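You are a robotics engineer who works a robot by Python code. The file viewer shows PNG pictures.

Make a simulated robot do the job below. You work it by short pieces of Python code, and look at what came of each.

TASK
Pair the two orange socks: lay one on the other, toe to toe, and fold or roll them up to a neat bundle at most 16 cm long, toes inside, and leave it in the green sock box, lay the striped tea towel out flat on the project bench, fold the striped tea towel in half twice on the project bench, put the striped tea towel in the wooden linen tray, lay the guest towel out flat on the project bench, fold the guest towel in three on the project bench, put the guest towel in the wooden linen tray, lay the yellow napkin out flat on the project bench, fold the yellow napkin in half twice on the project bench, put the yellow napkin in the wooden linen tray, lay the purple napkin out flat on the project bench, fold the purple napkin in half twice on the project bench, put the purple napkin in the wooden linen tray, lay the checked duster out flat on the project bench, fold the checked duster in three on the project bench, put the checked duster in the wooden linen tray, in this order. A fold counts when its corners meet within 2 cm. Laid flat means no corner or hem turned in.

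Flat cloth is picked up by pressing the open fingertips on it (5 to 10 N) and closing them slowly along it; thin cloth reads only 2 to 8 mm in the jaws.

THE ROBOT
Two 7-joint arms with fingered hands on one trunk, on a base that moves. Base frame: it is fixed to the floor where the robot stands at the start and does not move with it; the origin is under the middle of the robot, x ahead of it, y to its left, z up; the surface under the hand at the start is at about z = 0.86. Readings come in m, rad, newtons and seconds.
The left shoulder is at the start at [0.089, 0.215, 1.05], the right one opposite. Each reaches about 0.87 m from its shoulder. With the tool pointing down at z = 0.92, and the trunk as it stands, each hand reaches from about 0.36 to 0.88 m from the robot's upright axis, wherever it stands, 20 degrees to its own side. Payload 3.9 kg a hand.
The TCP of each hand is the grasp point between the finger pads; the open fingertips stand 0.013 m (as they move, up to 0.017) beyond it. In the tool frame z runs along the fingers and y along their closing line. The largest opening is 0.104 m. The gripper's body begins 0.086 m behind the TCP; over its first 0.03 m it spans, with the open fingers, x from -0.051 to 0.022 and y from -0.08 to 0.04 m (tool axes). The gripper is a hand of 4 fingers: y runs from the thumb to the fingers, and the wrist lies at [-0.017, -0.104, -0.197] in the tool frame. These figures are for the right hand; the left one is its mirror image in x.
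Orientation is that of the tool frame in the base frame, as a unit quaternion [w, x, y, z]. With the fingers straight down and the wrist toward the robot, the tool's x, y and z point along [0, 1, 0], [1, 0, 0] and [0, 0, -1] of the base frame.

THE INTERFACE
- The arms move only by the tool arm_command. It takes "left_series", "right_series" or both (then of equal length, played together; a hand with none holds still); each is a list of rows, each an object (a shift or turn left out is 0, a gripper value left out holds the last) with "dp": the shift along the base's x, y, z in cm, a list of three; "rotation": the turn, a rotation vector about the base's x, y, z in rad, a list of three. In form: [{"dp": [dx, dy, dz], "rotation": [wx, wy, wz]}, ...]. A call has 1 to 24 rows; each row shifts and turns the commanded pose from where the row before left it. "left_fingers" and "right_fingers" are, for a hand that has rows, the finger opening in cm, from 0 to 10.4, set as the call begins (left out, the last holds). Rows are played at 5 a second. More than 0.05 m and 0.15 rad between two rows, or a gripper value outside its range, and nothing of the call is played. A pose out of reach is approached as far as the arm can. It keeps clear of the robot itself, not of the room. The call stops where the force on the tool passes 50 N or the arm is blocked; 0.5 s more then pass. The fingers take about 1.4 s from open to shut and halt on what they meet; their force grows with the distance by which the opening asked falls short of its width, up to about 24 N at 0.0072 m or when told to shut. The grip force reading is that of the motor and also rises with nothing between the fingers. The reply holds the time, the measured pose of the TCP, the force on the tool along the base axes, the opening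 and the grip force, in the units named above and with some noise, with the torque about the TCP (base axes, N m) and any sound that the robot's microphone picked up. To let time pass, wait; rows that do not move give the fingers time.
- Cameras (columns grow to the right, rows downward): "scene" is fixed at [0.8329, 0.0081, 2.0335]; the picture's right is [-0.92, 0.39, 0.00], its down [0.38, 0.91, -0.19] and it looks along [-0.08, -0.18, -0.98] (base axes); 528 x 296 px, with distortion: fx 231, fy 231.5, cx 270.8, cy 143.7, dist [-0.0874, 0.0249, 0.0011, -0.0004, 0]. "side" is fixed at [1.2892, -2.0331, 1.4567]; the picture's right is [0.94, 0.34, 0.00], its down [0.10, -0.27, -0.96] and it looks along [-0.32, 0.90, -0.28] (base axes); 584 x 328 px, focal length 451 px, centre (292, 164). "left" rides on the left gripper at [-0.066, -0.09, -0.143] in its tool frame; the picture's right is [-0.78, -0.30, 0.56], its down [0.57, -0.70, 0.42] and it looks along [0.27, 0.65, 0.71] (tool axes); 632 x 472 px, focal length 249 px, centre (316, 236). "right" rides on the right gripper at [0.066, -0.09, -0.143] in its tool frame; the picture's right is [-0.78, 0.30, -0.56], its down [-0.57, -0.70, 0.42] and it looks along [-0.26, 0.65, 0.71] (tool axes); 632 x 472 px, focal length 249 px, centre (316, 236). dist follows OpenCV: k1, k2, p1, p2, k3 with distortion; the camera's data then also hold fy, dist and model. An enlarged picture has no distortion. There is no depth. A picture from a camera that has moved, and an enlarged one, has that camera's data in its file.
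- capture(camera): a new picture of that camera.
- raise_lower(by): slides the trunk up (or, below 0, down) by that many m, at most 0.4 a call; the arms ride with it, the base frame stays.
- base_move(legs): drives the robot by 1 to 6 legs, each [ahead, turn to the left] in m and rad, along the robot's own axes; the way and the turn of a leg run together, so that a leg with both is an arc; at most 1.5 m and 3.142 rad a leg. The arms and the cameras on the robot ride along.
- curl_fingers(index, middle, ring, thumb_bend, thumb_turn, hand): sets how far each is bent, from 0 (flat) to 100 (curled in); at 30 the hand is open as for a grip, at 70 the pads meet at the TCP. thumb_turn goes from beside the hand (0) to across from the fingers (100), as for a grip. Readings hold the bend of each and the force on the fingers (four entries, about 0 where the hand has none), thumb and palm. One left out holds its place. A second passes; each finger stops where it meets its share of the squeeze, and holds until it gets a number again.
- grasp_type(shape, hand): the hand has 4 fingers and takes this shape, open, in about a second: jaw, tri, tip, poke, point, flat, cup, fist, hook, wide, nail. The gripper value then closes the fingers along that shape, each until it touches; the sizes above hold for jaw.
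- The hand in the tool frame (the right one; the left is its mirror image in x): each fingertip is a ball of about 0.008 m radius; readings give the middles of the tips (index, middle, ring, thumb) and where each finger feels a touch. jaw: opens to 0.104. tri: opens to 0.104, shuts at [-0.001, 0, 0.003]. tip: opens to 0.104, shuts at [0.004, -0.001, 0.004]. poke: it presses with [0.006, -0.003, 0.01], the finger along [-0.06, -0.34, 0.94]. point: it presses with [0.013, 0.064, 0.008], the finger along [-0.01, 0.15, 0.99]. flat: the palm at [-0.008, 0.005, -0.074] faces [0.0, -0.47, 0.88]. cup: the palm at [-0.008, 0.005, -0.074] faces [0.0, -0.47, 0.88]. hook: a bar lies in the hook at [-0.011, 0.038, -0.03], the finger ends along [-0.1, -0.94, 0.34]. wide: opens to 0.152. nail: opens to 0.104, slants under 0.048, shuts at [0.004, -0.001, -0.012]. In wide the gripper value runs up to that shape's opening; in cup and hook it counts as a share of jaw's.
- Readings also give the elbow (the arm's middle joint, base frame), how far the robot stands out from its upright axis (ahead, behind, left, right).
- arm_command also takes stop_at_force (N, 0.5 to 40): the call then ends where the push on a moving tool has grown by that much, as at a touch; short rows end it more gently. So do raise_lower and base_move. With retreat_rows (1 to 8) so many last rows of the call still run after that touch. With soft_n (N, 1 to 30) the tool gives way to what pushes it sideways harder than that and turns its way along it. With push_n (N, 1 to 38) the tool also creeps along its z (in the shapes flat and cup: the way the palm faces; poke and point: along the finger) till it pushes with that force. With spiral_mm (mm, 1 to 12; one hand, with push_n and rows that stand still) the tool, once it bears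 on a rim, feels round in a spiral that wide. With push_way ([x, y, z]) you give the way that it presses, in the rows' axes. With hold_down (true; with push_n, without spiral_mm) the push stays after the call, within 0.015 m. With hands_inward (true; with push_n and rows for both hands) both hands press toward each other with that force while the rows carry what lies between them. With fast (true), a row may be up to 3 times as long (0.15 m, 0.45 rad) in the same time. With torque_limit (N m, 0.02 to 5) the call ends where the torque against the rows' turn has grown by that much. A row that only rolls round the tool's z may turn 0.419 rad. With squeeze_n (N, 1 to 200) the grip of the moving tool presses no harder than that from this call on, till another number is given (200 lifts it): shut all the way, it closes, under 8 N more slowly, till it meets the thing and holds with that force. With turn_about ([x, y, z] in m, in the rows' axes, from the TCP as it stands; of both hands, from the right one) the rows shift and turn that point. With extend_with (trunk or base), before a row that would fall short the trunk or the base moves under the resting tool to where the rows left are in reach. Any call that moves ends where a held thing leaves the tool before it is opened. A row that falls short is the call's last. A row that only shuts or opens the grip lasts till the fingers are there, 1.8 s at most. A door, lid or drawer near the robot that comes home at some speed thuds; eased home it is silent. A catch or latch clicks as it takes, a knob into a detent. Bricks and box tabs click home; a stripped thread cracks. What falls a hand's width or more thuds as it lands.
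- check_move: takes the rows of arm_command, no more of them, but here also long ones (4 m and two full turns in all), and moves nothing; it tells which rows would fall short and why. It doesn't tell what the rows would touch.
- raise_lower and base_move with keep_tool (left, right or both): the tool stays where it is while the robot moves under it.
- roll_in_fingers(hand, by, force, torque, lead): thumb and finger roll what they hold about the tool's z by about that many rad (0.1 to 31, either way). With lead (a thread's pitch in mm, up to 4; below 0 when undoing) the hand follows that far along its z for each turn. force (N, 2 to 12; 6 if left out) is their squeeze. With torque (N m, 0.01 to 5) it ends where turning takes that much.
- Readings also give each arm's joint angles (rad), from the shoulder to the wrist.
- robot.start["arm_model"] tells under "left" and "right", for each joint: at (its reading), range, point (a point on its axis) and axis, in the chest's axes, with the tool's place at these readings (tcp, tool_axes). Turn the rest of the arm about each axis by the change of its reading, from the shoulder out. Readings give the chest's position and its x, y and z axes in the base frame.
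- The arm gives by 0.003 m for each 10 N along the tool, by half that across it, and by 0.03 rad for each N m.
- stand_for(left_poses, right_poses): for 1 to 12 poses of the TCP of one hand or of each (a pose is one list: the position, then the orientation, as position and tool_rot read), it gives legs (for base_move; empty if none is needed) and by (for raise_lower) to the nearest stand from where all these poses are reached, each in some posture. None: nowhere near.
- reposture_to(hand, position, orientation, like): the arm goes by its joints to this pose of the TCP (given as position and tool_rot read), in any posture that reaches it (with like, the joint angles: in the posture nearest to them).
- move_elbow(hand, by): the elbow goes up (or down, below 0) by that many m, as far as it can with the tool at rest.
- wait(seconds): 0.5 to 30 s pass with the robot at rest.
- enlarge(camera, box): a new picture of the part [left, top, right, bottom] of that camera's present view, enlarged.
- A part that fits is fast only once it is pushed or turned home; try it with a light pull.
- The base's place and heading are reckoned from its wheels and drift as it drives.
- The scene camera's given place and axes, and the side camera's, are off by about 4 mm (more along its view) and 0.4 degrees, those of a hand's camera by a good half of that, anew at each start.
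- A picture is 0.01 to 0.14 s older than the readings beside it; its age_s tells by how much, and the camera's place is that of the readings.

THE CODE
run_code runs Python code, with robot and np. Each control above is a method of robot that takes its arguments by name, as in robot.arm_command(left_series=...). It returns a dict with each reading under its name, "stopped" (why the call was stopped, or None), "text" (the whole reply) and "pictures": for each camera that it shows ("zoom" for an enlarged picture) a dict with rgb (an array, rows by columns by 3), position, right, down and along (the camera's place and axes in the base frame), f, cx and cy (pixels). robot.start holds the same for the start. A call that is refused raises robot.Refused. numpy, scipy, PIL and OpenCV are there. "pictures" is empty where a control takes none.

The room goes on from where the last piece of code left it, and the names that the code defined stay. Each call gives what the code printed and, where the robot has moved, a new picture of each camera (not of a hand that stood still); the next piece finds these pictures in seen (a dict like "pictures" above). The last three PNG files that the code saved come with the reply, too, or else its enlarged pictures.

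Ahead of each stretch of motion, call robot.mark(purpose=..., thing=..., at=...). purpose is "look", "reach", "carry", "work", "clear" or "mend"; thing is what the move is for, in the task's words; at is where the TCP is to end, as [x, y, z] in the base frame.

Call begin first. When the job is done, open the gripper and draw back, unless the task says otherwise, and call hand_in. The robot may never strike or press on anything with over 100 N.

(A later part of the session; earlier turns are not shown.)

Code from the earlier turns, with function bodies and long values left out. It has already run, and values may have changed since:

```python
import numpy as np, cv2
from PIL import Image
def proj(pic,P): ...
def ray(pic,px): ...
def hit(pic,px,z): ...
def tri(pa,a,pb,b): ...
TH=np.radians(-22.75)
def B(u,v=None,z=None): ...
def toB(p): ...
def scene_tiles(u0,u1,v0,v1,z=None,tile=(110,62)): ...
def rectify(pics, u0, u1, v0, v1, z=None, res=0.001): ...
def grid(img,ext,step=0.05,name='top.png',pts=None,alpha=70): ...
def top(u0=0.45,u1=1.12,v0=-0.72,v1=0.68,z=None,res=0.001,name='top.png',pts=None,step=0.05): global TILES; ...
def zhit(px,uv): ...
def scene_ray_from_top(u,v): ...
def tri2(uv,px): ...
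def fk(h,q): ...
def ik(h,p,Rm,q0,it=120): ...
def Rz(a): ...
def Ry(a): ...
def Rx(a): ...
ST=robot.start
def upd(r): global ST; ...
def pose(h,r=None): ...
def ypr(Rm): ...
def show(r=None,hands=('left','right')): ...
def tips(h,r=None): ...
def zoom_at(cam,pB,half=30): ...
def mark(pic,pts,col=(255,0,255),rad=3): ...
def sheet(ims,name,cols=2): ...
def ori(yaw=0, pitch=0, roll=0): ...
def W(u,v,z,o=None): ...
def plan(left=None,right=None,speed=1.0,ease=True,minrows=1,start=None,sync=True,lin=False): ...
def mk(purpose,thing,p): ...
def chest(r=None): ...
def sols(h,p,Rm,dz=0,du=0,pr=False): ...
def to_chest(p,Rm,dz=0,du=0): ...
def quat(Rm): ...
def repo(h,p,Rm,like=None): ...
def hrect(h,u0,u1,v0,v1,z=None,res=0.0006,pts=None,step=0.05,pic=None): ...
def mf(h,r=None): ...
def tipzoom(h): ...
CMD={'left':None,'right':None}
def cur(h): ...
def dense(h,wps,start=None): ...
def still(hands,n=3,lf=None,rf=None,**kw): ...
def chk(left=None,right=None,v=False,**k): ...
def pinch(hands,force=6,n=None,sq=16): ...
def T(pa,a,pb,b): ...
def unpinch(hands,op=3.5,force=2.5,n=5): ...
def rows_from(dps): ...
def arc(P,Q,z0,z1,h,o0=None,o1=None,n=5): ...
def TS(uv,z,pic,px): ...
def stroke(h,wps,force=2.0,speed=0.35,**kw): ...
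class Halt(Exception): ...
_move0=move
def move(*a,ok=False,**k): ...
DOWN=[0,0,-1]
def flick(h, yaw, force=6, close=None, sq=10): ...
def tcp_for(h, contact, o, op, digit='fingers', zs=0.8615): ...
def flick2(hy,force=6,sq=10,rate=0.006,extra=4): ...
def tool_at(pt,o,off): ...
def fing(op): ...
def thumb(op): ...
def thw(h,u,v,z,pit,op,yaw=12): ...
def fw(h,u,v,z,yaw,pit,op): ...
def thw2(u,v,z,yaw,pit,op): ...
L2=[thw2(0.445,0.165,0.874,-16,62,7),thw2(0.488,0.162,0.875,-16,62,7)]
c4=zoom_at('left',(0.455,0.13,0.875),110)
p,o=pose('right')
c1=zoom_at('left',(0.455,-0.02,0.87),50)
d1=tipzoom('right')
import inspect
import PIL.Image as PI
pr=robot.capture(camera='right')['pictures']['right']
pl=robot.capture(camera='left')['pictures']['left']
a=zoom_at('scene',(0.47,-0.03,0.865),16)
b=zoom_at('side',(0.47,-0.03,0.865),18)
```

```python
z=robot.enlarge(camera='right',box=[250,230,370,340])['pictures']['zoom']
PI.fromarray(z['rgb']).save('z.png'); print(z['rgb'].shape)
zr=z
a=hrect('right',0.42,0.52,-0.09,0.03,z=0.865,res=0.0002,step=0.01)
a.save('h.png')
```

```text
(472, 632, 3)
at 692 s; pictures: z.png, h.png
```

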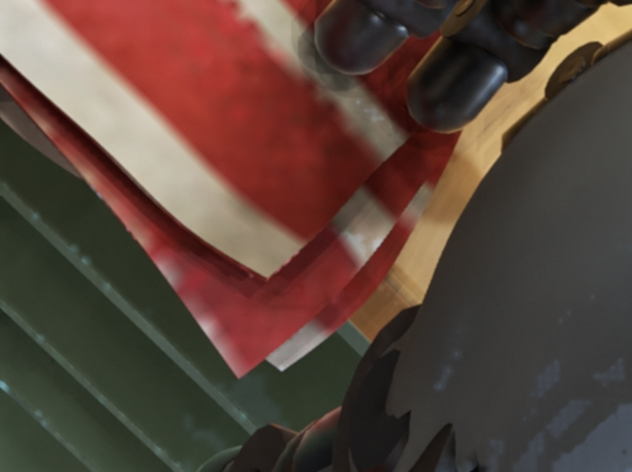

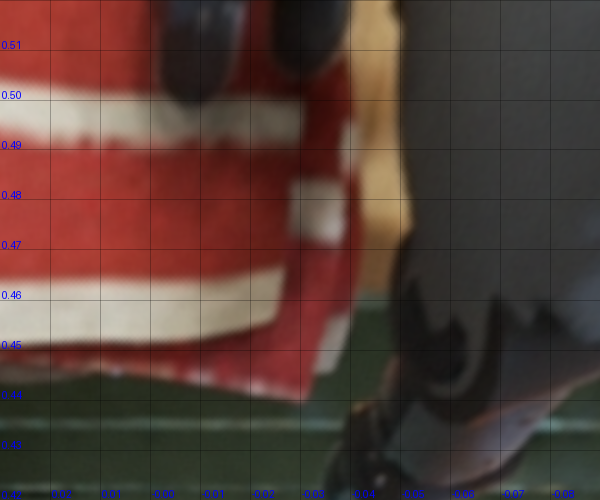

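```python
zs=zoom_at('side',(0.45,-0.03,0.868),12)
zc=zoom_at('scene',(0.45,-0.03,0.868),12)
cs=[(268,277),(256,297),(239,378),(282,372)]
cols=[(255,0,255),(0,255,0),(0,255,255),(255,255,0)]
from PIL import ImageDraw
ims=[]
for pic in (zs,zc):
    im=PI.fromarray(pic['rgb']).resize((pic['rgb'].shape[1]*2,pic['rgb'].shape[0]*2),PI.BICUBIC); d=ImageDraw.Draw(im)
    for c,col in zip(cs,cols):
        for zz in (0.855,0.86,0.865,0.87,0.875,0.88,0.885):
            P=hit(zr,c,zz)
            if pic is zs and zz in (0.86,0.87,0.88): print(c,zz,np.round(P,4))
            try: q=proj(pic,B(*P))
            except Exception as e: print(e); break
            x,y=q[0]*2,q[1]*2; r=3 if abs(zz-0.87)<1e-6 else 1.5
            d.ellipse([x-r,y-r,x+r,y+r],fill=col)
    ims.append(im)
ims[0].save('a.png'); ims[1].save('b.png')
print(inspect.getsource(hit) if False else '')
```

```text
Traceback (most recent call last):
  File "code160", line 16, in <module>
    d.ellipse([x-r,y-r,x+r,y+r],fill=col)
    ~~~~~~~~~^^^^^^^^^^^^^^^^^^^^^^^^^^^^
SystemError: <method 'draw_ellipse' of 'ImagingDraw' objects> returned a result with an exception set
at 692 s; pictures: 1502_zoom.png, 1504_zoom.png
```

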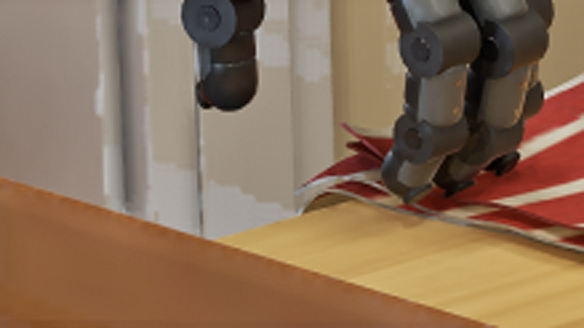

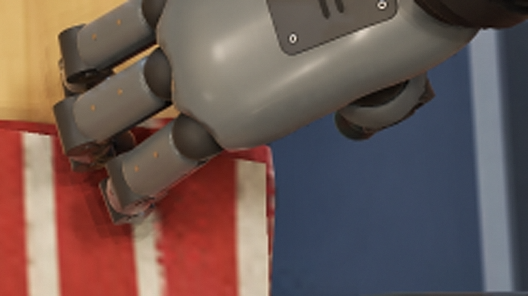

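```python
print(hit(zr,cs[0],0.87), proj(zs,B(0.45,-0.03,0.87)))
sp=[(342,124),(346,144),(303,185),(300,212)]
for c,s in zip(cs,sp):
    print(T(zr,c,zs,s))
import types
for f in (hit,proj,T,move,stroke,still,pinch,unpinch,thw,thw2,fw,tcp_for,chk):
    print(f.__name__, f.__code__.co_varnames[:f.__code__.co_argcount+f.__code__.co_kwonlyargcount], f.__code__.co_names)
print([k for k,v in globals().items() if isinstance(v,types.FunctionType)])
```

```text
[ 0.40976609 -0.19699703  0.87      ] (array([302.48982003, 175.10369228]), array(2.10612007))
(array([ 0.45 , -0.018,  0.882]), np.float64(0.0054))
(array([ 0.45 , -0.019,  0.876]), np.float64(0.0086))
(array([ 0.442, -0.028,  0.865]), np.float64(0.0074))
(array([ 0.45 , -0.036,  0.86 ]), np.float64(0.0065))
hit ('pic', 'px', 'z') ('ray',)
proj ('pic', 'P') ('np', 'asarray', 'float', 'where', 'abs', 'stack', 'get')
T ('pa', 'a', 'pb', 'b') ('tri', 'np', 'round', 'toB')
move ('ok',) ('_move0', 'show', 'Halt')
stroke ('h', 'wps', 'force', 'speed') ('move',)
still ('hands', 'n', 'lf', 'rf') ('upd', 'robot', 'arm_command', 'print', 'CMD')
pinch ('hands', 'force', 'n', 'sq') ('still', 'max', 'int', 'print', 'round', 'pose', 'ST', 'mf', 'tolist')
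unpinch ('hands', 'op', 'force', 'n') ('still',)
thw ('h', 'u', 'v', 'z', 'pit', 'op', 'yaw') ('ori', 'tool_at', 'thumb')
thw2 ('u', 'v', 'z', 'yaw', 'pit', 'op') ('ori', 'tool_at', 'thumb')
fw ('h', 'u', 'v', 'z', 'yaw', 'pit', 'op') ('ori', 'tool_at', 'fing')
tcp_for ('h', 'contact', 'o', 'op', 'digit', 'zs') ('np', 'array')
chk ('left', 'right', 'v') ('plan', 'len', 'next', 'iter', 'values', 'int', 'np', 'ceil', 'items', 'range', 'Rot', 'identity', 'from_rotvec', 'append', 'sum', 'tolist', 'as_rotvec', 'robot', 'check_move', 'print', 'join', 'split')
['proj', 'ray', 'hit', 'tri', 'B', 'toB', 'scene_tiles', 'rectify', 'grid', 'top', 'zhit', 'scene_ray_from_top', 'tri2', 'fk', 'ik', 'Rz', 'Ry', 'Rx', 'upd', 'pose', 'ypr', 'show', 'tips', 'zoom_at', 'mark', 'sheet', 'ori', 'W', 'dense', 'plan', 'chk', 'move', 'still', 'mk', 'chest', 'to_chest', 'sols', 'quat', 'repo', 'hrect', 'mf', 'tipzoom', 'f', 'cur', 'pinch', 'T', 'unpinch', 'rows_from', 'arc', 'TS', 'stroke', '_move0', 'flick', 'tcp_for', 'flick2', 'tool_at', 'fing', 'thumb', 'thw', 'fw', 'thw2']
at 692 s; pictures: none, as the robot has not moved
```

```python
p,R=pose('right')
print(tips('right'))
mk('mend','striped tea towel',(p[0]-0.002,p[1]-0.011,p[2]))
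CMD['right']=None
stroke('right',[W(p[0]-0.002,p[1]-0.011,p[2],ori(12,-6))],force=2.0,speed=0.2,push_way=DOWN)
show()
zr=robot.enlarge(camera='right',box=[240,210,380,340])['pictures']['zoom']
zs=zoom_at('side',(0.45,-0.03,0.868),12)
zc=zoom_at('scene',(0.45,-0.03,0.868),12)
sheet([PI.fromarray(x['rgb']) for x in (zr,zs,zc)],'z.png')
a=top(0.40,0.70,-0.15,0.30,z=0.865,res=0.0006,name='t.png')
```

```text
[[ 0.49856266 -0.00576801  0.87331881]
 [ 0.50452279 -0.02759578  0.87275706]
 [ 0.50910354 -0.04893407  0.87665376]
 [ 0.41820533 -0.03496417  0.88403067]]
t 693.4 stopped None
 left  p [0.5056 0.158  0.909 ] ypr [-15.4 -61.7   0.1] F [ 0.3 -0.5  5.3] open 0.0715 gf 0.1 ff [0.0, 0.0, 0.0, 0.0, 0.0, 0.0] elb [0.1  0.47 1.04]
 right p [ 0.4587 -0.0363  0.8805] ypr [11.8  5.9 -0.3] F [-0.4  2.1  1.7] open 0.0704 gf 0.1 ff [0.2, 0.1, 0.1, 0.0, 0.0, 0.0] elb [ 0.23 -0.39  1.11]
at 694 s; pictures: scene, right, side, z.png, t.png
```

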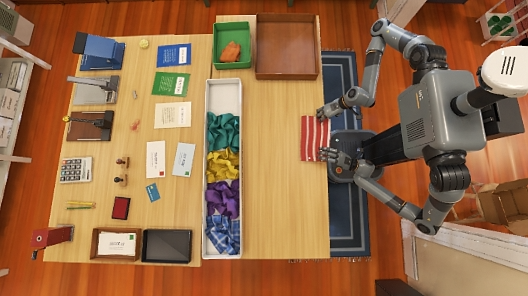

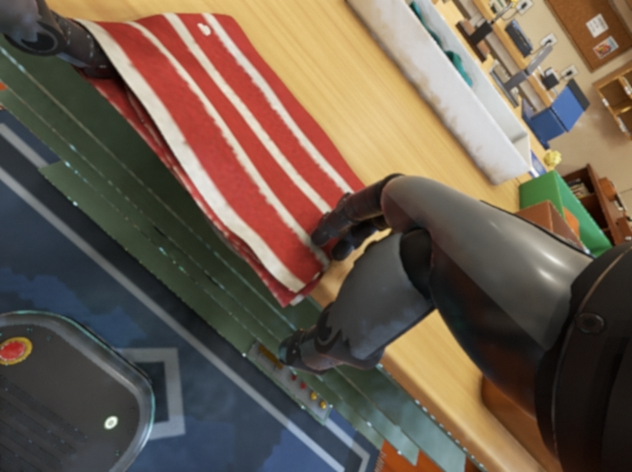

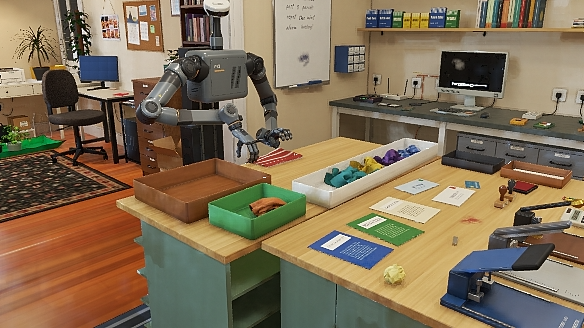

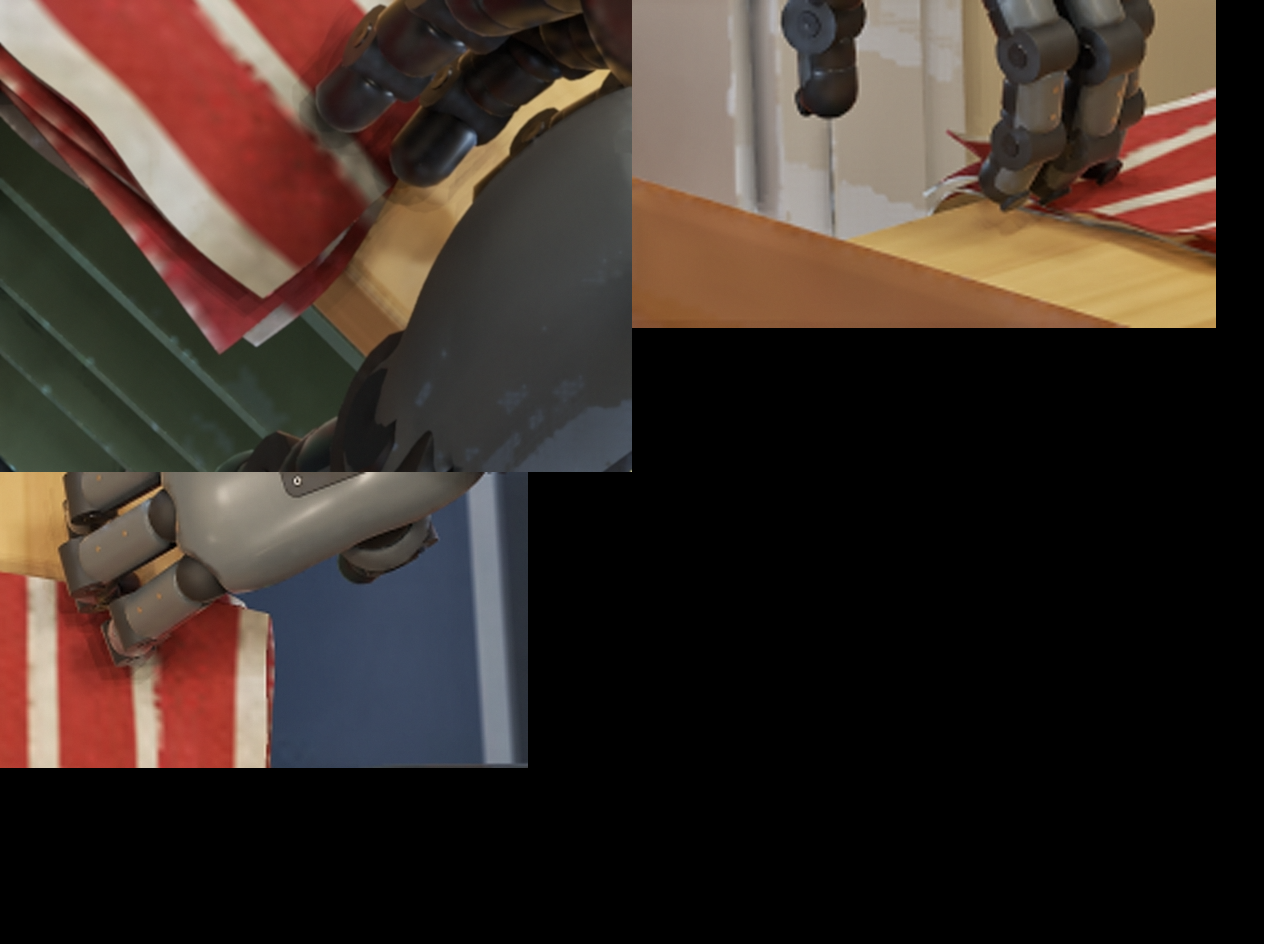

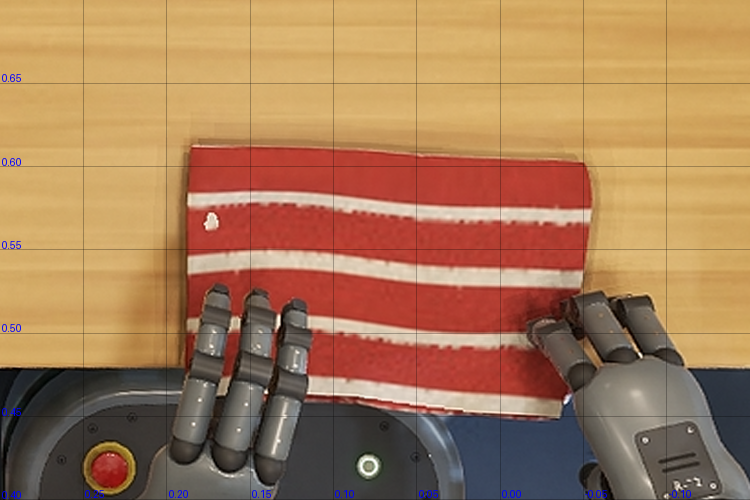

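```python
p,R=pose('left')
print(tips('left'))
CMD['left']=None
o=ori(-16,62)
Lw=[W(p[0]-0.004,p[1],p[2]+0.004,o),W(p[0]-0.03,p[1]-0.002,p[2]+0.005,o),W(p[0]-0.065,p[1]-0.002,p[2]+0.007,ori(-16,58))]
chk(Lw,None)
mk('clear','striped tea towel',(p[0]-0.065,p[1],p[2]+0.007))
move(Lw,None,speed=0.3)
show()
zr=robot.enlarge(camera='right',box=[240,210,380,340])['pictures']['zoom']
zs=zoom_at('side',(0.53,0.08,0.868),25)
sheet([PI.fromarray(x['rgb']) for x in (zr,zs)],'z.png')
a=top(0.40,0.70,-0.15,0.30,z=0.865,res=0.0006,name='t.png')
```

```text
[[0.52584167 0.140759   0.94397022]
 [0.53195678 0.16230828 0.94523275]
 [0.53415182 0.18472248 0.94558701]
 [0.48752944 0.16279489 0.87001265]]
t 695.3 stopped None
 left  p [0.4409 0.1572 0.9155] ypr [-16.2 -58.1  -0.2] F [-0.5 -0.4 -0.5] open 0.069 gf 0.1 ff [0.1, 0.0, 0.1, 0.0, 0.0, 0.0] elb [0.06 0.49 1.08]
 right p [ 0.4597 -0.0356  0.8799] ypr [11.7  5.9 -0.3] F [ 0.  -0.3  1.2] open 0.0692 gf 0.1 ff [0.1, 0.0, 0.1, 0.0, 0.1, 0.1] elb [ 0.23 -0.39  1.11]
at 695 s; pictures: scene, left, side, z.png, t.png
```

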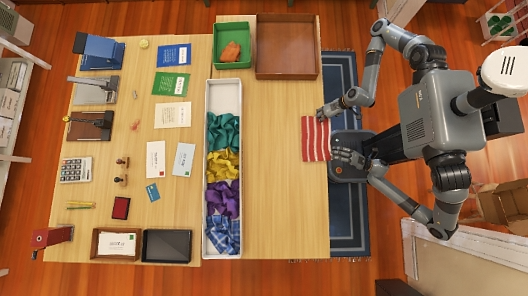

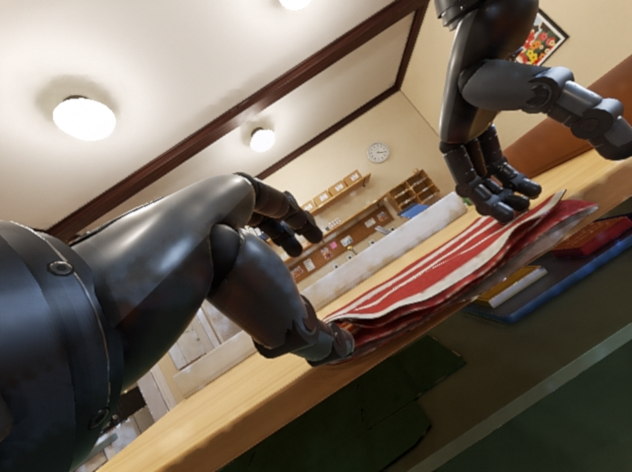

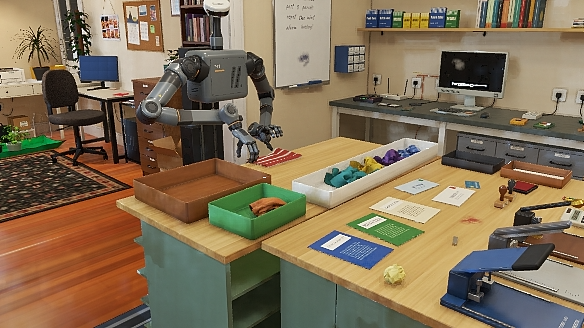

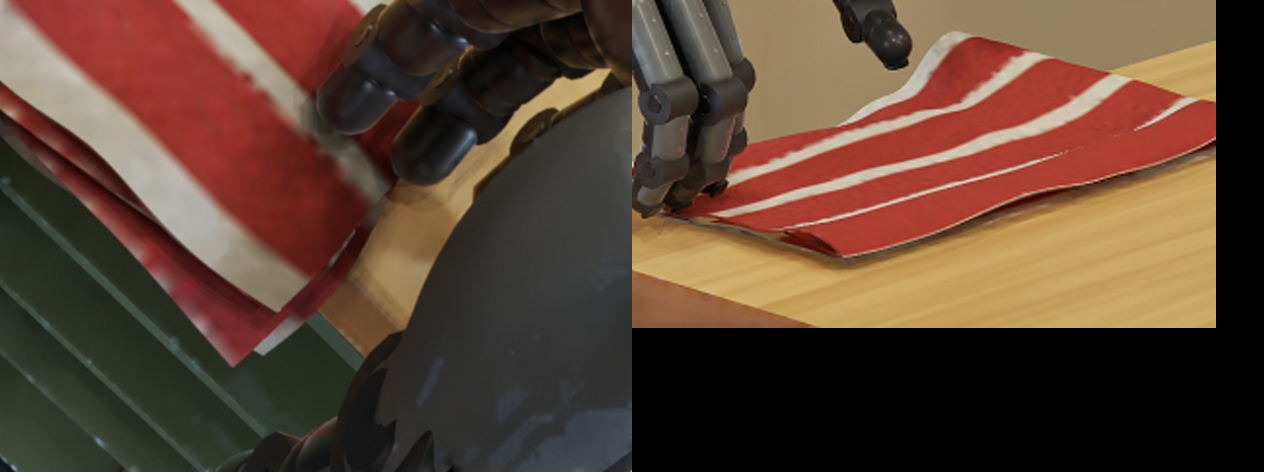

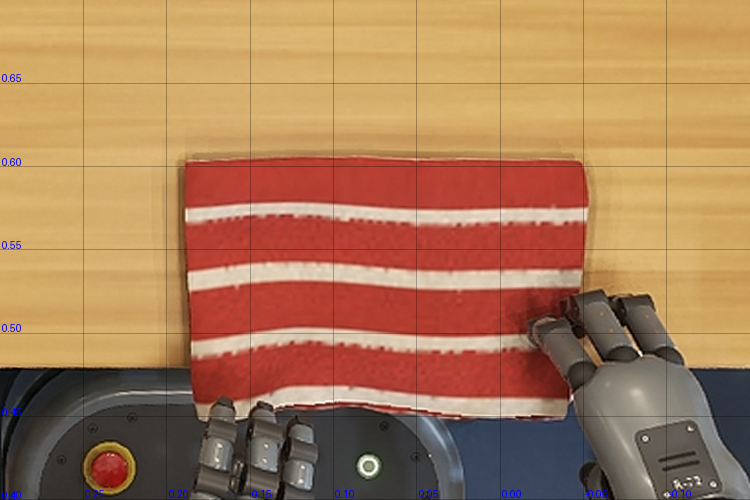

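```python
Lw=[W(0.44,0.156,0.925,ori(-14,25)),fw('left',0.505,0.150,0.905,-12,-6,7),fw('left',0.505,0.150,0.879,-12,-6,7)]
print([np.round(toB(w[0]),3) if isinstance(w,(tuple,list)) else w for w in Lw])
chk(Lw,None)
mk('work','striped tea towel',(0.46,0.15,0.885))
move(Lw,None,speed=0.6)
still(['left','right'],3,push_n=3,push_way=DOWN)
show()
print(tips('left'),tips('right'))
a=top(0.40,0.70,-0.15,0.30,z=0.865,res=0.0006,name='t.png')
```

```text
[array([0.345, 0.314, 0.925]), array([0.365, 0.326, 0.914]), array([0.365, 0.326, 0.888])]
t 699.8 stopped None
 left  p [0.4618 0.1595 0.8847] ypr [-12.3   5.9  -0.4] F [-0.8 -1.   0.7] open 0.069 gf 0.1 ff [0.0, 0.0, 0.1, 0.1, 0.0, 0.1] elb [0.12 0.41 1.  ]
 right p [ 0.4593 -0.0378  0.8809] ypr [11.7  5.9 -0.3] F [-0.2  0.3  1.2] open 0.0693 gf 0.1 ff [0.0, 0.0, 0.1, 0.0, 0.0, 0.1] elb [ 0.24 -0.39  1.11]
[[0.49999304 0.13959833 0.87586673]
 [0.50595321 0.16122757 0.87597823]
 [0.50956317 0.18318751 0.87945235]
 [0.41996496 0.16871808 0.88611695]] [[ 0.49789558 -0.01895049  0.87250288]
 [ 0.50216841 -0.040532    0.87264906]
 [ 0.50752852 -0.06156065  0.87639138]
 [ 0.41675959 -0.046541    0.88328133]]
at 700 s; pictures: scene, left, side, t.png
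```

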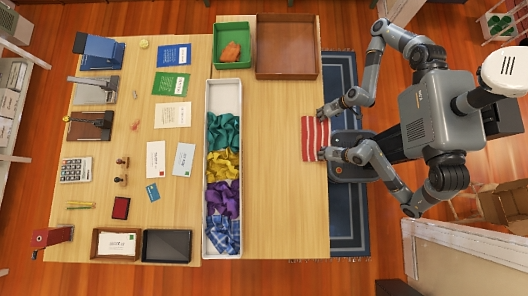

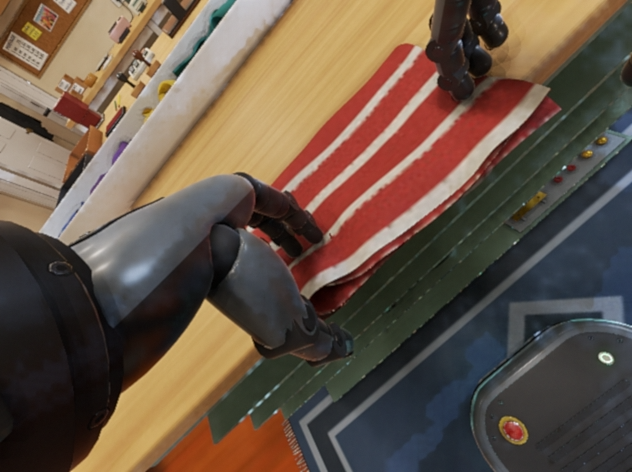

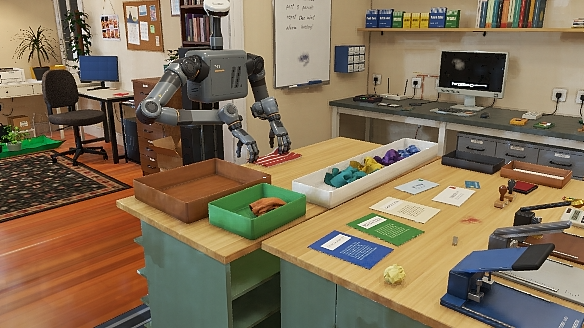

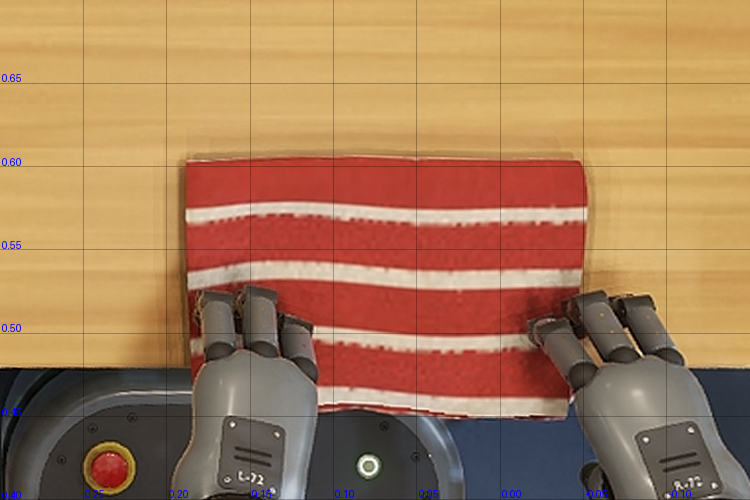

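```python
still(['left','right'],3,push_n=3,push_way=DOWN)
pl_,_=pose('left'); pr_,_=pose('right')
CMD['left']=CMD['right']=None
mk('work','striped tea towel',(pl_[0]+0.042,pl_[1],pl_[2]))
move([W(pl_[0]+0.042,pl_[1],pl_[2],ori(-12,-6))],[W(pr_[0]+0.042,pr_[1],pr_[2],ori(12,-6))],speed=0.25,push_n=3,push_way=DOWN)
show()
pl_,_=pose('left'); pr_,_=pose('right')
CMD['left']=CMD['right']=None
mk('clear','striped tea towel',(pl_[0],pl_[1],pl_[2]+0.04))
move([W(pl_[0],pl_[1],pl_[2]+0.04,ori(-12,-6))],[W(pr_[0],pr_[1]+0.0,pr_[2]+0.04,ori(12,-6))],speed=0.5)
upd(robot.wait(seconds=1.0))
zr=robot.enlarge(camera='right',box=[220,200,400,350])['pictures']['zoom']
zs=zoom_at('side',(0.55,0.05,0.868),25)
sheet([PI.fromarray(x['rgb']) for x in (zr,zs)],'z.png')
a=top(0.40,0.70,-0.15,0.30,z=0.865,res=0.0006,name='t.png')
```

```text
t 702.3 stopped None
 left  p [0.5035 0.1582 0.8806] ypr [-11.8   5.9  -0.4] F [-0.6  1.1  2.5] open 0.0687 gf 0.2 ff [0.0, 0.0, 0.1, 0.0, 0.1, 0.1] elb [0.16 0.4  1.  ]
 right p [ 0.5008 -0.0379  0.8812] ypr [12.   6.4 -0. ] F [-1.  -1.1  1.9] open 0.0692 gf 0.1 ff [0.0, 0.0, 0.0, 0.0, 0.0, 0.0] elb [ 0.26 -0.38  1.11]
at 704 s; pictures: scene, right, left, side, z.png, t.png
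```

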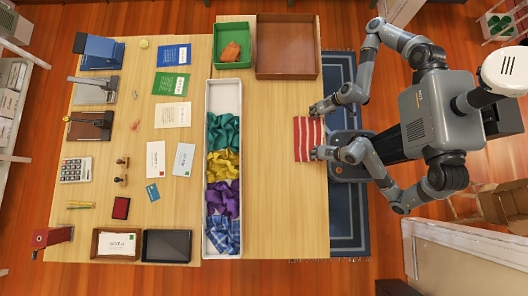

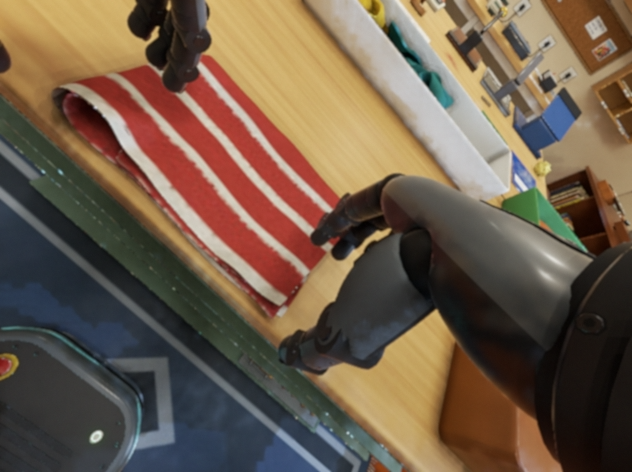

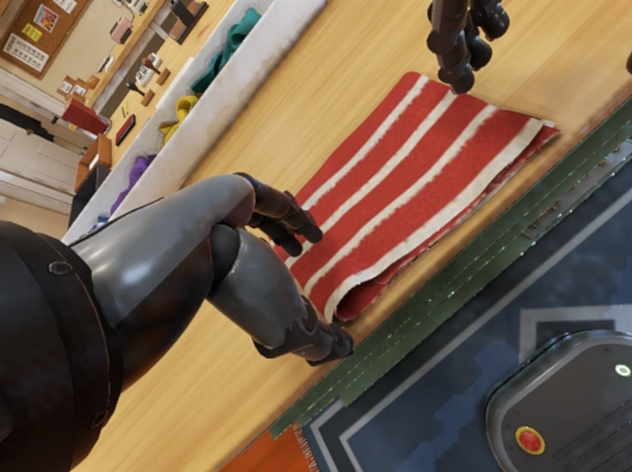

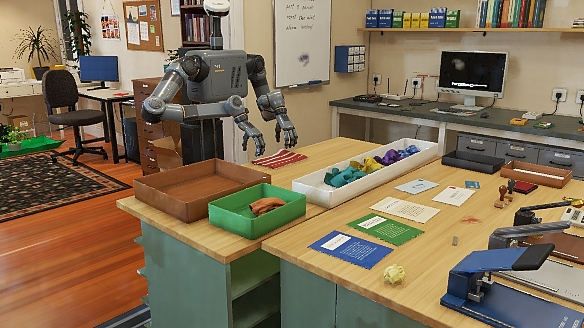

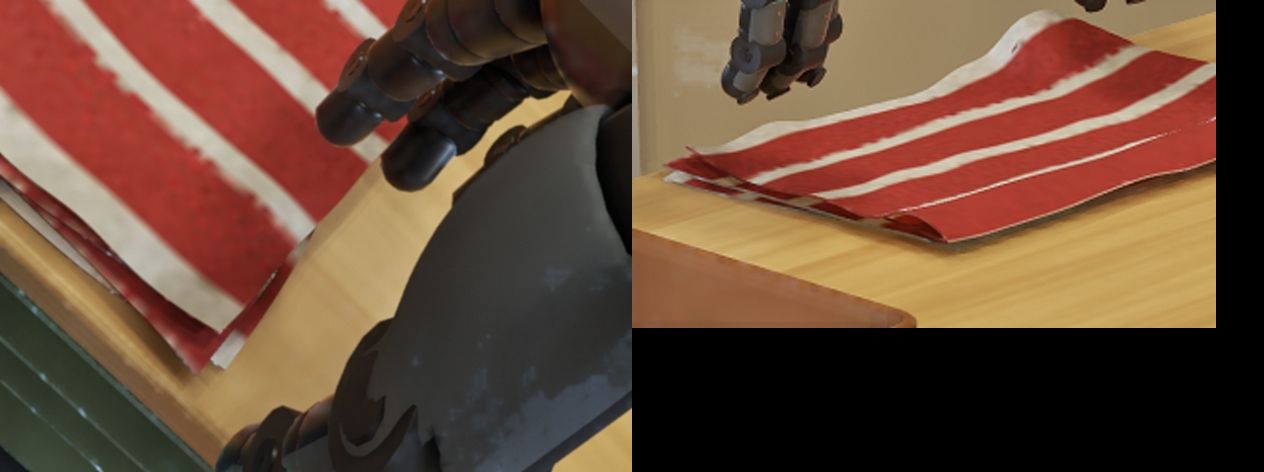

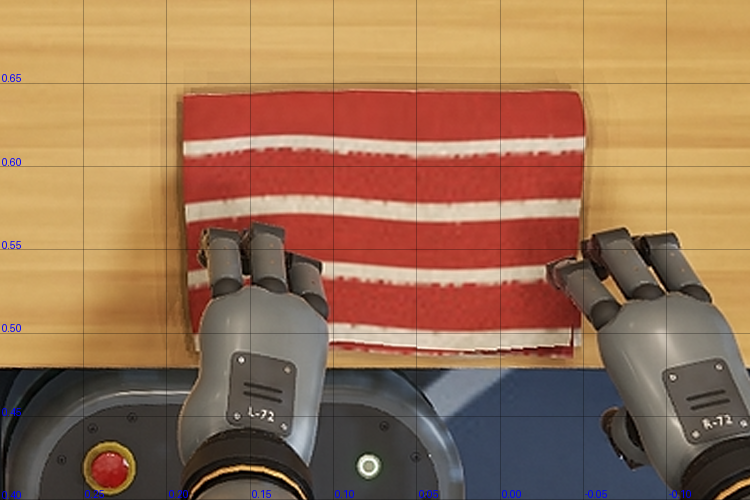

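```python
zr=robot.enlarge(camera='right',box=[250,275,320,330])['pictures']['zoom']
zl=robot.enlarge(camera='left',box=[510,100,580,155])['pictures']['zoom']
zs=zoom_at('side',(0.495,-0.04,0.868),12)
zc=zoom_at('scene',(0.495,-0.04,0.868),12)
sheet([PI.fromarray(x['rgb']) for x in (zr,zl,zs,zc)],'z.png')
```

```text
at 704 s; pictures: z.png
```

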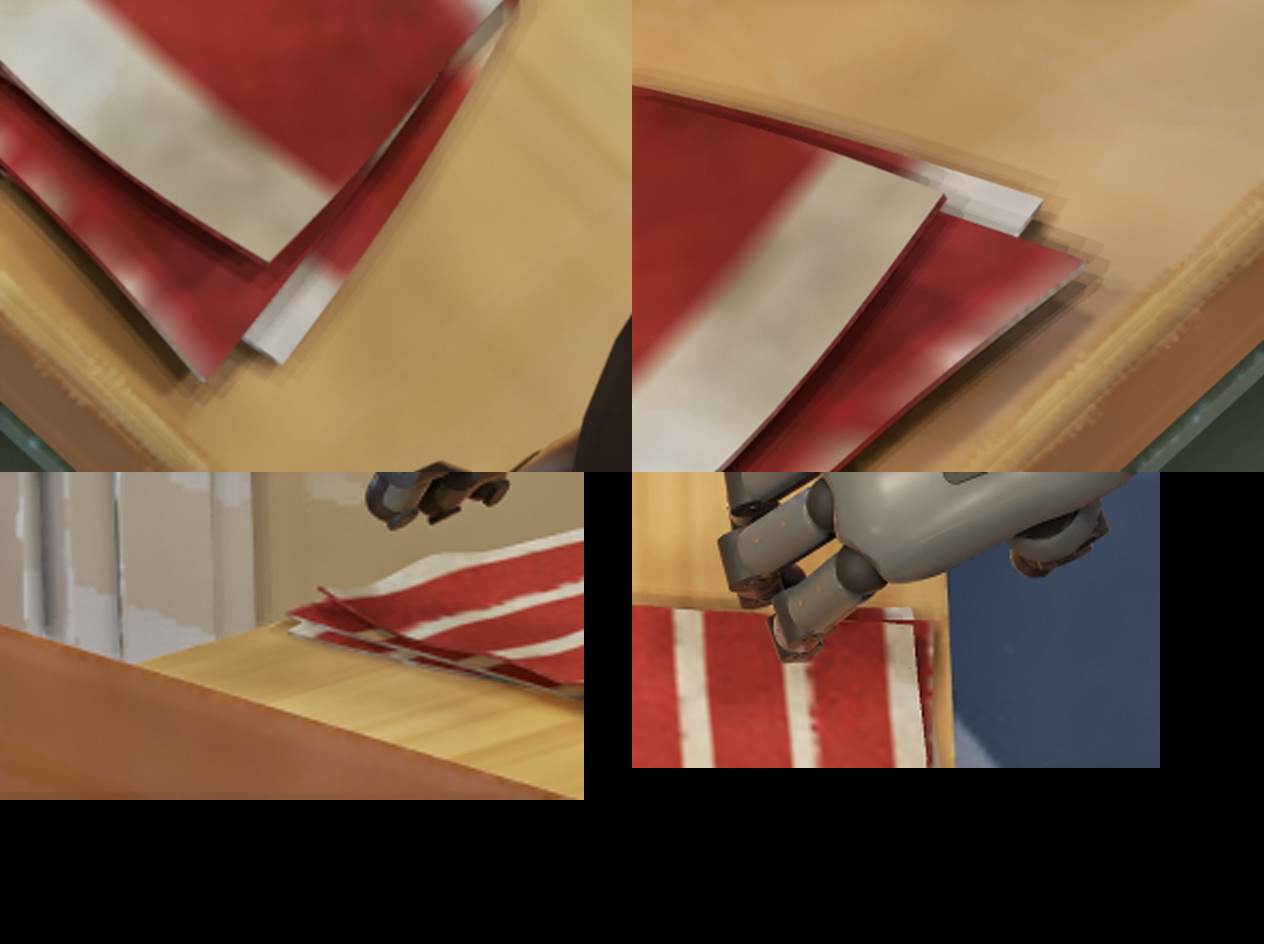

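```python
def triN(obs):
    A=np.zeros((3,3)); b=np.zeros(3)
    for pic,px in obs:
        o=np.array(pic['position'],float)
        d=np.array(pic['along'])+np.array(pic['right'])*(px[0]-pic['cx'])/pic['f']+np.array(pic['down'])*(px[1]-pic['cy'])/pic['f']
        d/=np.linalg.norm(d); M=np.eye(3)-np.outer(d,d); A+=M; b+=M@o
    return toB(np.linalg.solve(A,b))
c1=triN([(zr,(270,262)),(zl,(945-632,196)),(zs,(319,588-472)),(zc,(914-632,625-472))])
c3=triN([(zr,(203,378)),(zl,(1087-632,261)),(zs,(287,613-472)),(zc,(936-632,622-472))])
c4=triN([(zr,(282,361)),(zl,(1043-632,200)),(zs,(287,631-472)),(zc,(911-632,607-472))])
print(c1,c3,c4, np.linalg.norm(c1-c3),np.linalg.norm(c1-c4),np.linalg.norm(c3-c4))
```

```text
[ 0.49231943 -0.03494779  0.87970437] [ 0.48265804 -0.03878506  0.87167097] [ 0.49019313 -0.04525073  0.86865438] 0.013137832225865563 0.015256930531942634 0.010377003572706961
at 704 s; pictures: none, as the robot has not moved
```

```python
import time
r=robot.capture(camera='scene')
print(r['text'][:1500])
print({k:v for k,v in ST.items() if k not in ('pictures','text')} if isinstance(ST,dict) else ST)
a=top(0.45,0.92,-0.70,-0.15,z=0.865,res=0.0007,name='t.png')
```

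```text
taken
{'stopped': None, 'time': 704.3, 'left_position': [0.5269, -0.0474, 0.9198], 'left_tool_rot': [-0.051, 0.886, 0.461, -0.026], 'left_ft_force': [-0.6, -0.2, 0.2], 'left_mean force': [0.23, 0.17, -0.09], 'left_wrist_torque': [-0.01, -0.01, 0.0], 'left_opening': 0.0694, 'left_gripper_force': 0.0, 'left_shape': 'jaw', 'left_bend': [43.0, 43.0, 43.0, 44.0, 99.0], 'left_finger forces': [0.0, 0.0, 0.0, 0.0, 0.0, 0.0], 'left_fingertips': [[-0.0109, 0.0428, 0.0036], [0.0108, 0.0429, 0.0044], [0.033, 0.0427, 0.0016], [0.0001, -0.0428, 0.003]], 'left_joint angles': [-0.019, 0.417, -0.712, 2.297, 0.005, -1.552, 0.607], 'left_elbow': [0.3157, 0.2963, 0.9913], 'right_position': [0.4473, -0.2286, 0.9213], 'right_tool_rot': [-0.042, 0.769, 0.637, -0.035], 'right_ft_force': [0.3, -0.2, 0.3], 'right_mean force': [0.04, 0.29, -0.2], 'right_wrist_torque': [0.02, -0.01, 0.01], 'right_opening': 0.0712, 'right_gripper_force': 0.1, 'right_shape': 'jaw', 'right_bend': [43.0, 43.0, 43.0, 43.0, 99.0], 'right_finger forces': [0.0, 0.1, 0.0, 0.1, 0.0, 0.0], 'right_fingertips': [[0.0108, 0.0439, 0.0042], [-0.0099, 0.0429, 0.0039], [-0.033, 0.0427, 0.0003], [0.0001, -0.0434, 0.0021]], 'right_joint angles': [0.36, 1.042, -1.042, 2.416, 0.295, -1.328, 1.171], 'right_elbow': [0.0973, -0.454, 1.1177], 'trunk travel left (down, up)': [-0.719, 0.221], 'robot x, y, heading': [0.1125, 0.0314, -0.399], 'stands out': [0.493, 0.244, 0.397, 0.523], 'chest position': [0.1114, 0.0306, 1.2718], 'chest axes': [[0.9237, -0.3831, 0.0003], [0.3831, 0.9237, -0.0003], [-0.0002, 0.0003, 1.0]]}
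at 704 s; pictures: t.png
```

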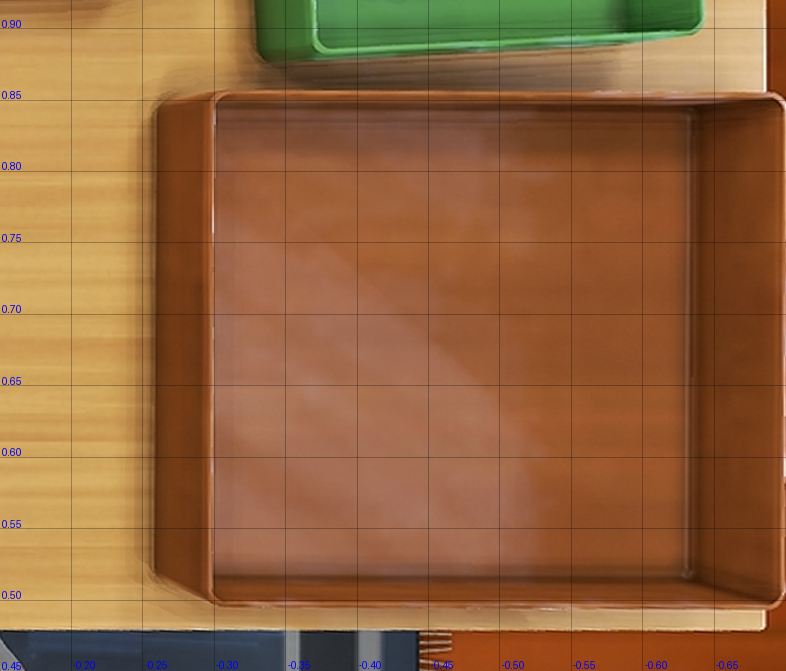

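```python
def PQ(w):
    p,R=w[0],w[1]
    return list(map(float,B(*p)))+list(map(float,quat(R)))
w=W(0.7,-0.35,0.9,ori(-12,10)); print(w)
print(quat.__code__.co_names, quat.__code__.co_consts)
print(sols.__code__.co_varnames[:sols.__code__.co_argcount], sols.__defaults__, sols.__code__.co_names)
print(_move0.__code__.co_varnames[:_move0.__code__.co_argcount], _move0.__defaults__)
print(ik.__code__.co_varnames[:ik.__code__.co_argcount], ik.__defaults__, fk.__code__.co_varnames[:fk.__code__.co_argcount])
print(ori(0,0), TH)
print(toB(np.array(ST['robot x, y, heading'][:2]+[0])), np.degrees(ST['robot x, y, heading'][2]))
```

```text
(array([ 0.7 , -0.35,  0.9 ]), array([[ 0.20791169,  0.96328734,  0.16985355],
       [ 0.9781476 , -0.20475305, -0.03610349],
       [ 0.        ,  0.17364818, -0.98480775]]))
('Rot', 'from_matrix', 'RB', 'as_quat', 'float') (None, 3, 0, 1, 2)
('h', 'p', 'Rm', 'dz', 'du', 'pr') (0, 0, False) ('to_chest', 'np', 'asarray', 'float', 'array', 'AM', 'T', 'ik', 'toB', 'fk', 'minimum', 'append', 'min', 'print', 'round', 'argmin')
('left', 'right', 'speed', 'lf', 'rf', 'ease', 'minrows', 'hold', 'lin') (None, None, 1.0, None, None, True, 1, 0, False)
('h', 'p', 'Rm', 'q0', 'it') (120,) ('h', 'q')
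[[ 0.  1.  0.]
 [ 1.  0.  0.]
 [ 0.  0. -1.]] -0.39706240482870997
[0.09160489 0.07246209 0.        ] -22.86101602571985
at 704 s; pictures: none, as the robot has not moved
```

```python
Lp=[W(0.80,-0.355,1.02,ori(-12,0)),W(0.665,-0.355,0.895,ori(-12,28))]
Rp=[W(0.80,-0.53,1.02,ori(12,0)),W(0.665,-0.53,0.895,ori(12,28))]
s=robot.stand_for(left_poses=[PQ(w) for w in Lp],right_poses=[PQ(w) for w in Rp]); print(s if not isinstance(s,dict) else {k:v for k,v in s.items() if k!='pictures'})
def wr(h,w,bu,bv,hd,cz):
    sg=1 if h=='left' else -1
    c,s_=np.cos(np.radians(hd)),np.sin(np.radians(hd))
    sh=np.array([bu+0.105*c-sg*0.215*s_, bv+0.105*s_+sg*0.215*c, cz+0.024])
    wp=w[0]+w[1]@np.array([0.017*sg,-0.104,-0.197])
    return round(float(np.linalg.norm(wp-sh)),3)
for st in [(0.09,0.07,-40,1.2),(0.17,0.0,-40,1.2),(0.17,-0.1,-30,1.2),(0.17,-0.2,-20,1.2),(0.17,0.07,-40,1.15)]:
    print(st,[wr('left',w,*st) for w in Lp],[wr('right',w,*st) for w in Rp])
```

```text
{'stopped': None, 'text': 'legs: [[0.0, -1.107], [0.3354, 0.0], [0.0, 1.107]]\nby: 0.0', 'legs': [[0.0, -1.107], [0.3354, 0.0], [0.0, 1.107]], 'by': 0.0}
(0.09, 0.07, -40, 1.2) [0.624, 0.541] [0.783, 0.654]
(0.17, 0.0, -40, 1.2) [0.519, 0.457] [0.679, 0.554]
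(0.17, -0.1, -30, 1.2) [0.484, 0.409] [0.595, 0.463]
(0.17, -0.2, -20, 1.2) [0.458, 0.366] [0.523, 0.386]
(0.17, 0.07, -40, 1.15) [0.578, 0.502] [0.717, 0.586]
at 704 s; pictures: scene, side
```

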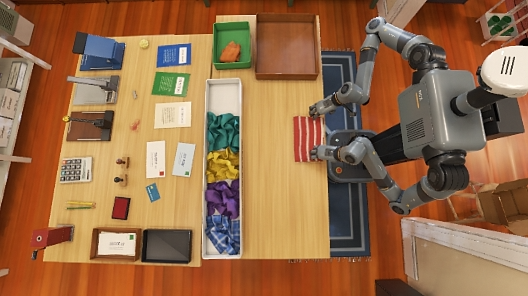

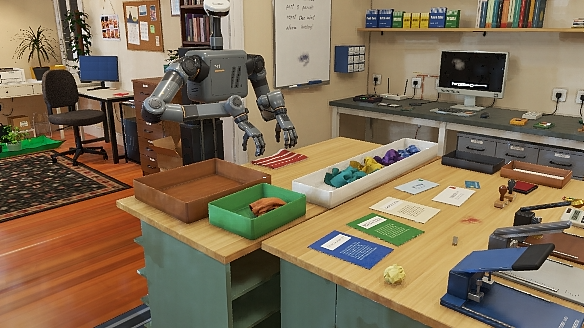

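```python
pl=robot.capture(camera='left')['pictures']['left']; pr=robot.capture(camera='right')['pictures']['right']
print(triN([(pl,(530,439)),(pr,(3,368))]), triN([(pl,(622,370)),(pr,(96,437))]))
a=hrect('left',0.0,0.6,-0.3,0.45,z=0.25,res=0.0012,step=0.05); b=hrect('right',0.0,0.6,-0.3,0.45,z=0.25,res=0.0012,step=0.05)
c=hrect('left',0.2,0.8,-0.3,0.45,z=0.0,res=0.0012,step=0.05)
sheet([a,b,c],'z.png')
```

```text
[0.23470836 0.18654023 0.24468622] [ 0.2368639  -0.04863553  0.25567069]
at 704 s; pictures: z.png
```

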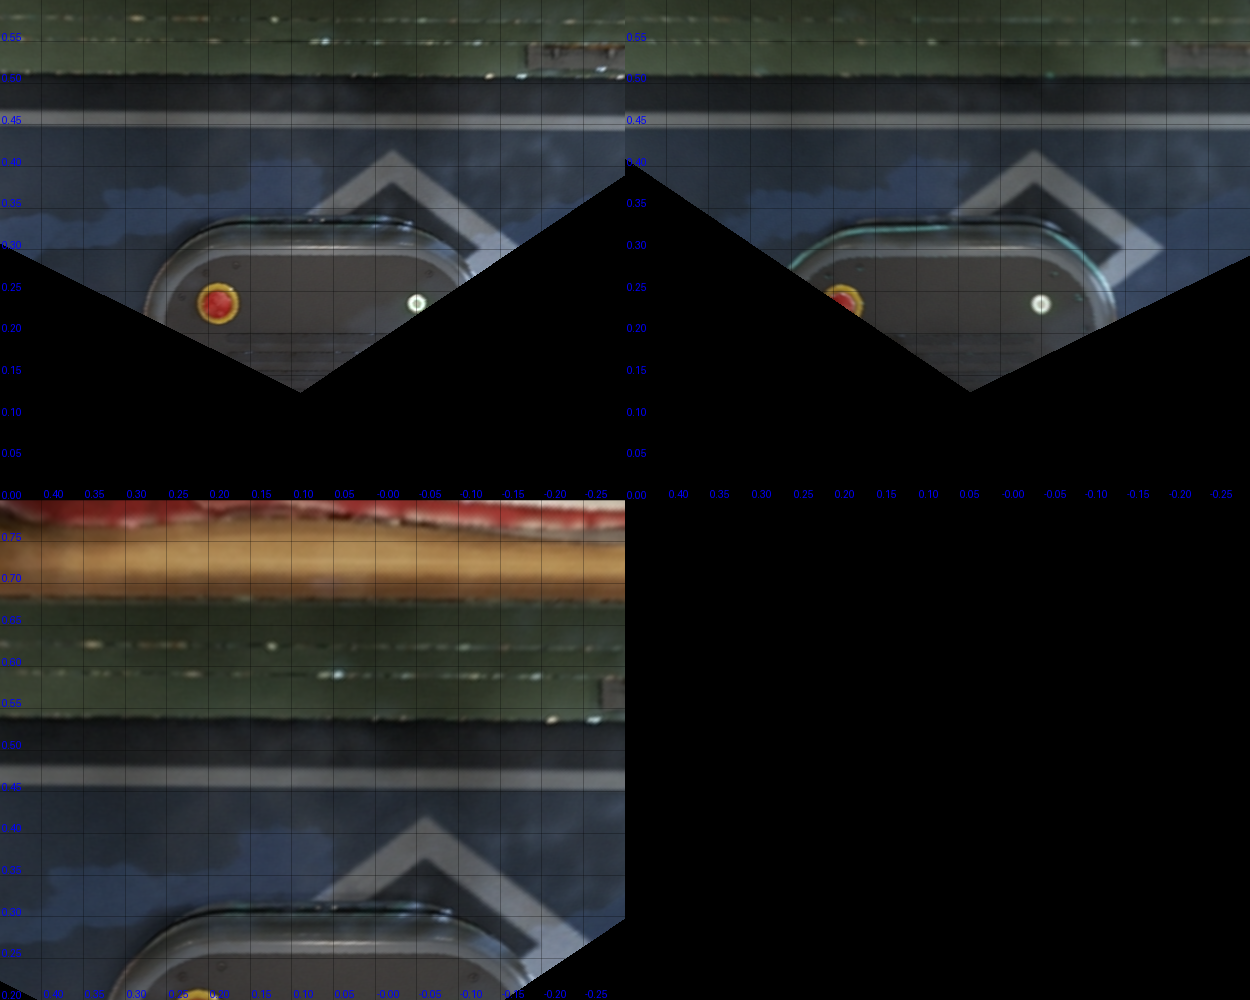

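```python
CMD['left']=CMD['right']=None
Lw=[W(0.503,0.160,0.884,ori(-12,-6))]; Rw=[W(0.502,-0.014,0.884,ori(12,-6))]
chk(Lw,Rw)
mk('reach','striped tea towel',(0.502,-0.014,0.884))
move(Lw,Rw,speed=0.4)
still(['left','right'],4,push_n=3,push_way=DOWN)
pl_,_=pose('left'); pr_,_=pose('right')
CMD['left']=CMD['right']=None
mk('work','striped tea towel',(pr_[0]-0.042,pr_[1],pr_[2]))
move([W(pl_[0]-0.042,pl_[1],pl_[2],ori(-12,-6))],[W(pr_[0]-0.042,pr_[1],pr_[2],ori(12,-6))],speed=0.25,push_n=3,push_way=DOWN)
show()
path=[(0.44,0.895,2),(0.415,0.875,22),(0.415,0.835,42),(0.44,0.812,53),(0.463,0.815,55),(0.461,0.843,55)]
def ogpath(h,v,yaw,path=path,op=7): return [thw2(u,v,z,yaw,p,op) for u,z,p in path]
print(np.round([w[0] for w in ogpath('left',0.163,-12)],3)); print(np.round([w[0] for w in ogpath('right',-0.017,12)],3))
print(thw('left',0.461,0.163,0.843,55,7)[0],thw('right',0.461,-0.017,0.843,55,7)[0])
print(tips('left'),tips('right'))
chk(ogpath('left',0.163,-12),ogpath('right',-0.017,12))
a=top(0.40,0.70,-0.15,0.30,z=0.865,res=0.0006,name='t.png')
```

```text
t 708.0 stopped None
 left  p [0.4614 0.1593 0.8799] ypr [-11.8   5.9   0. ] F [1.6 0.  2.8] open 0.0692 gf 0.1 ff [0.0, 0.0, 0.1, 0.0, 0.0, 0.0] elb [0.12 0.41 1.  ]
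 right p [ 0.4594 -0.0126  0.8803] ypr [12.   6.2 -0.1] F [1.  0.1 3.3] open 0.0712 gf 0.1 ff [0.1, 0.1, 0.0, 0.0, 0.0, 0.1] elb [ 0.25 -0.37  1.09]
[[0.483 0.154 0.899]
 [0.454 0.155 0.894]
 [0.445 0.157 0.866]
 [0.464 0.158 0.849]
 [0.486 0.158 0.852]
 [0.484 0.158 0.88 ]]
[[ 0.483 -0.008  0.899]
 [ 0.454 -0.009  0.894]
 [ 0.445 -0.011  0.866]
 [ 0.464 -0.012  0.849]
 [ 0.486 -0.012  0.852]
 [ 0.484 -0.012  0.88 ]]
[0.48368274 0.15817864 0.88047663] [ 0.48368274 -0.01217864  0.88047663]
[[0.50047522 0.14004843 0.8718811 ]
 [0.50491449 0.16128979 0.8710826 ]
 [0.50952845 0.18300422 0.87389597]
 [0.41942545 0.16815506 0.88135066]] [[ 0.49941901  0.00693193  0.8713816 ]
 [ 0.50279181 -0.0135134   0.87182053]
 [ 0.507789   -0.03606128  0.87545801]
 [ 0.41697883 -0.02155503  0.8828838 ]]
at 708 s; pictures: scene, right, left, side, t.png
```

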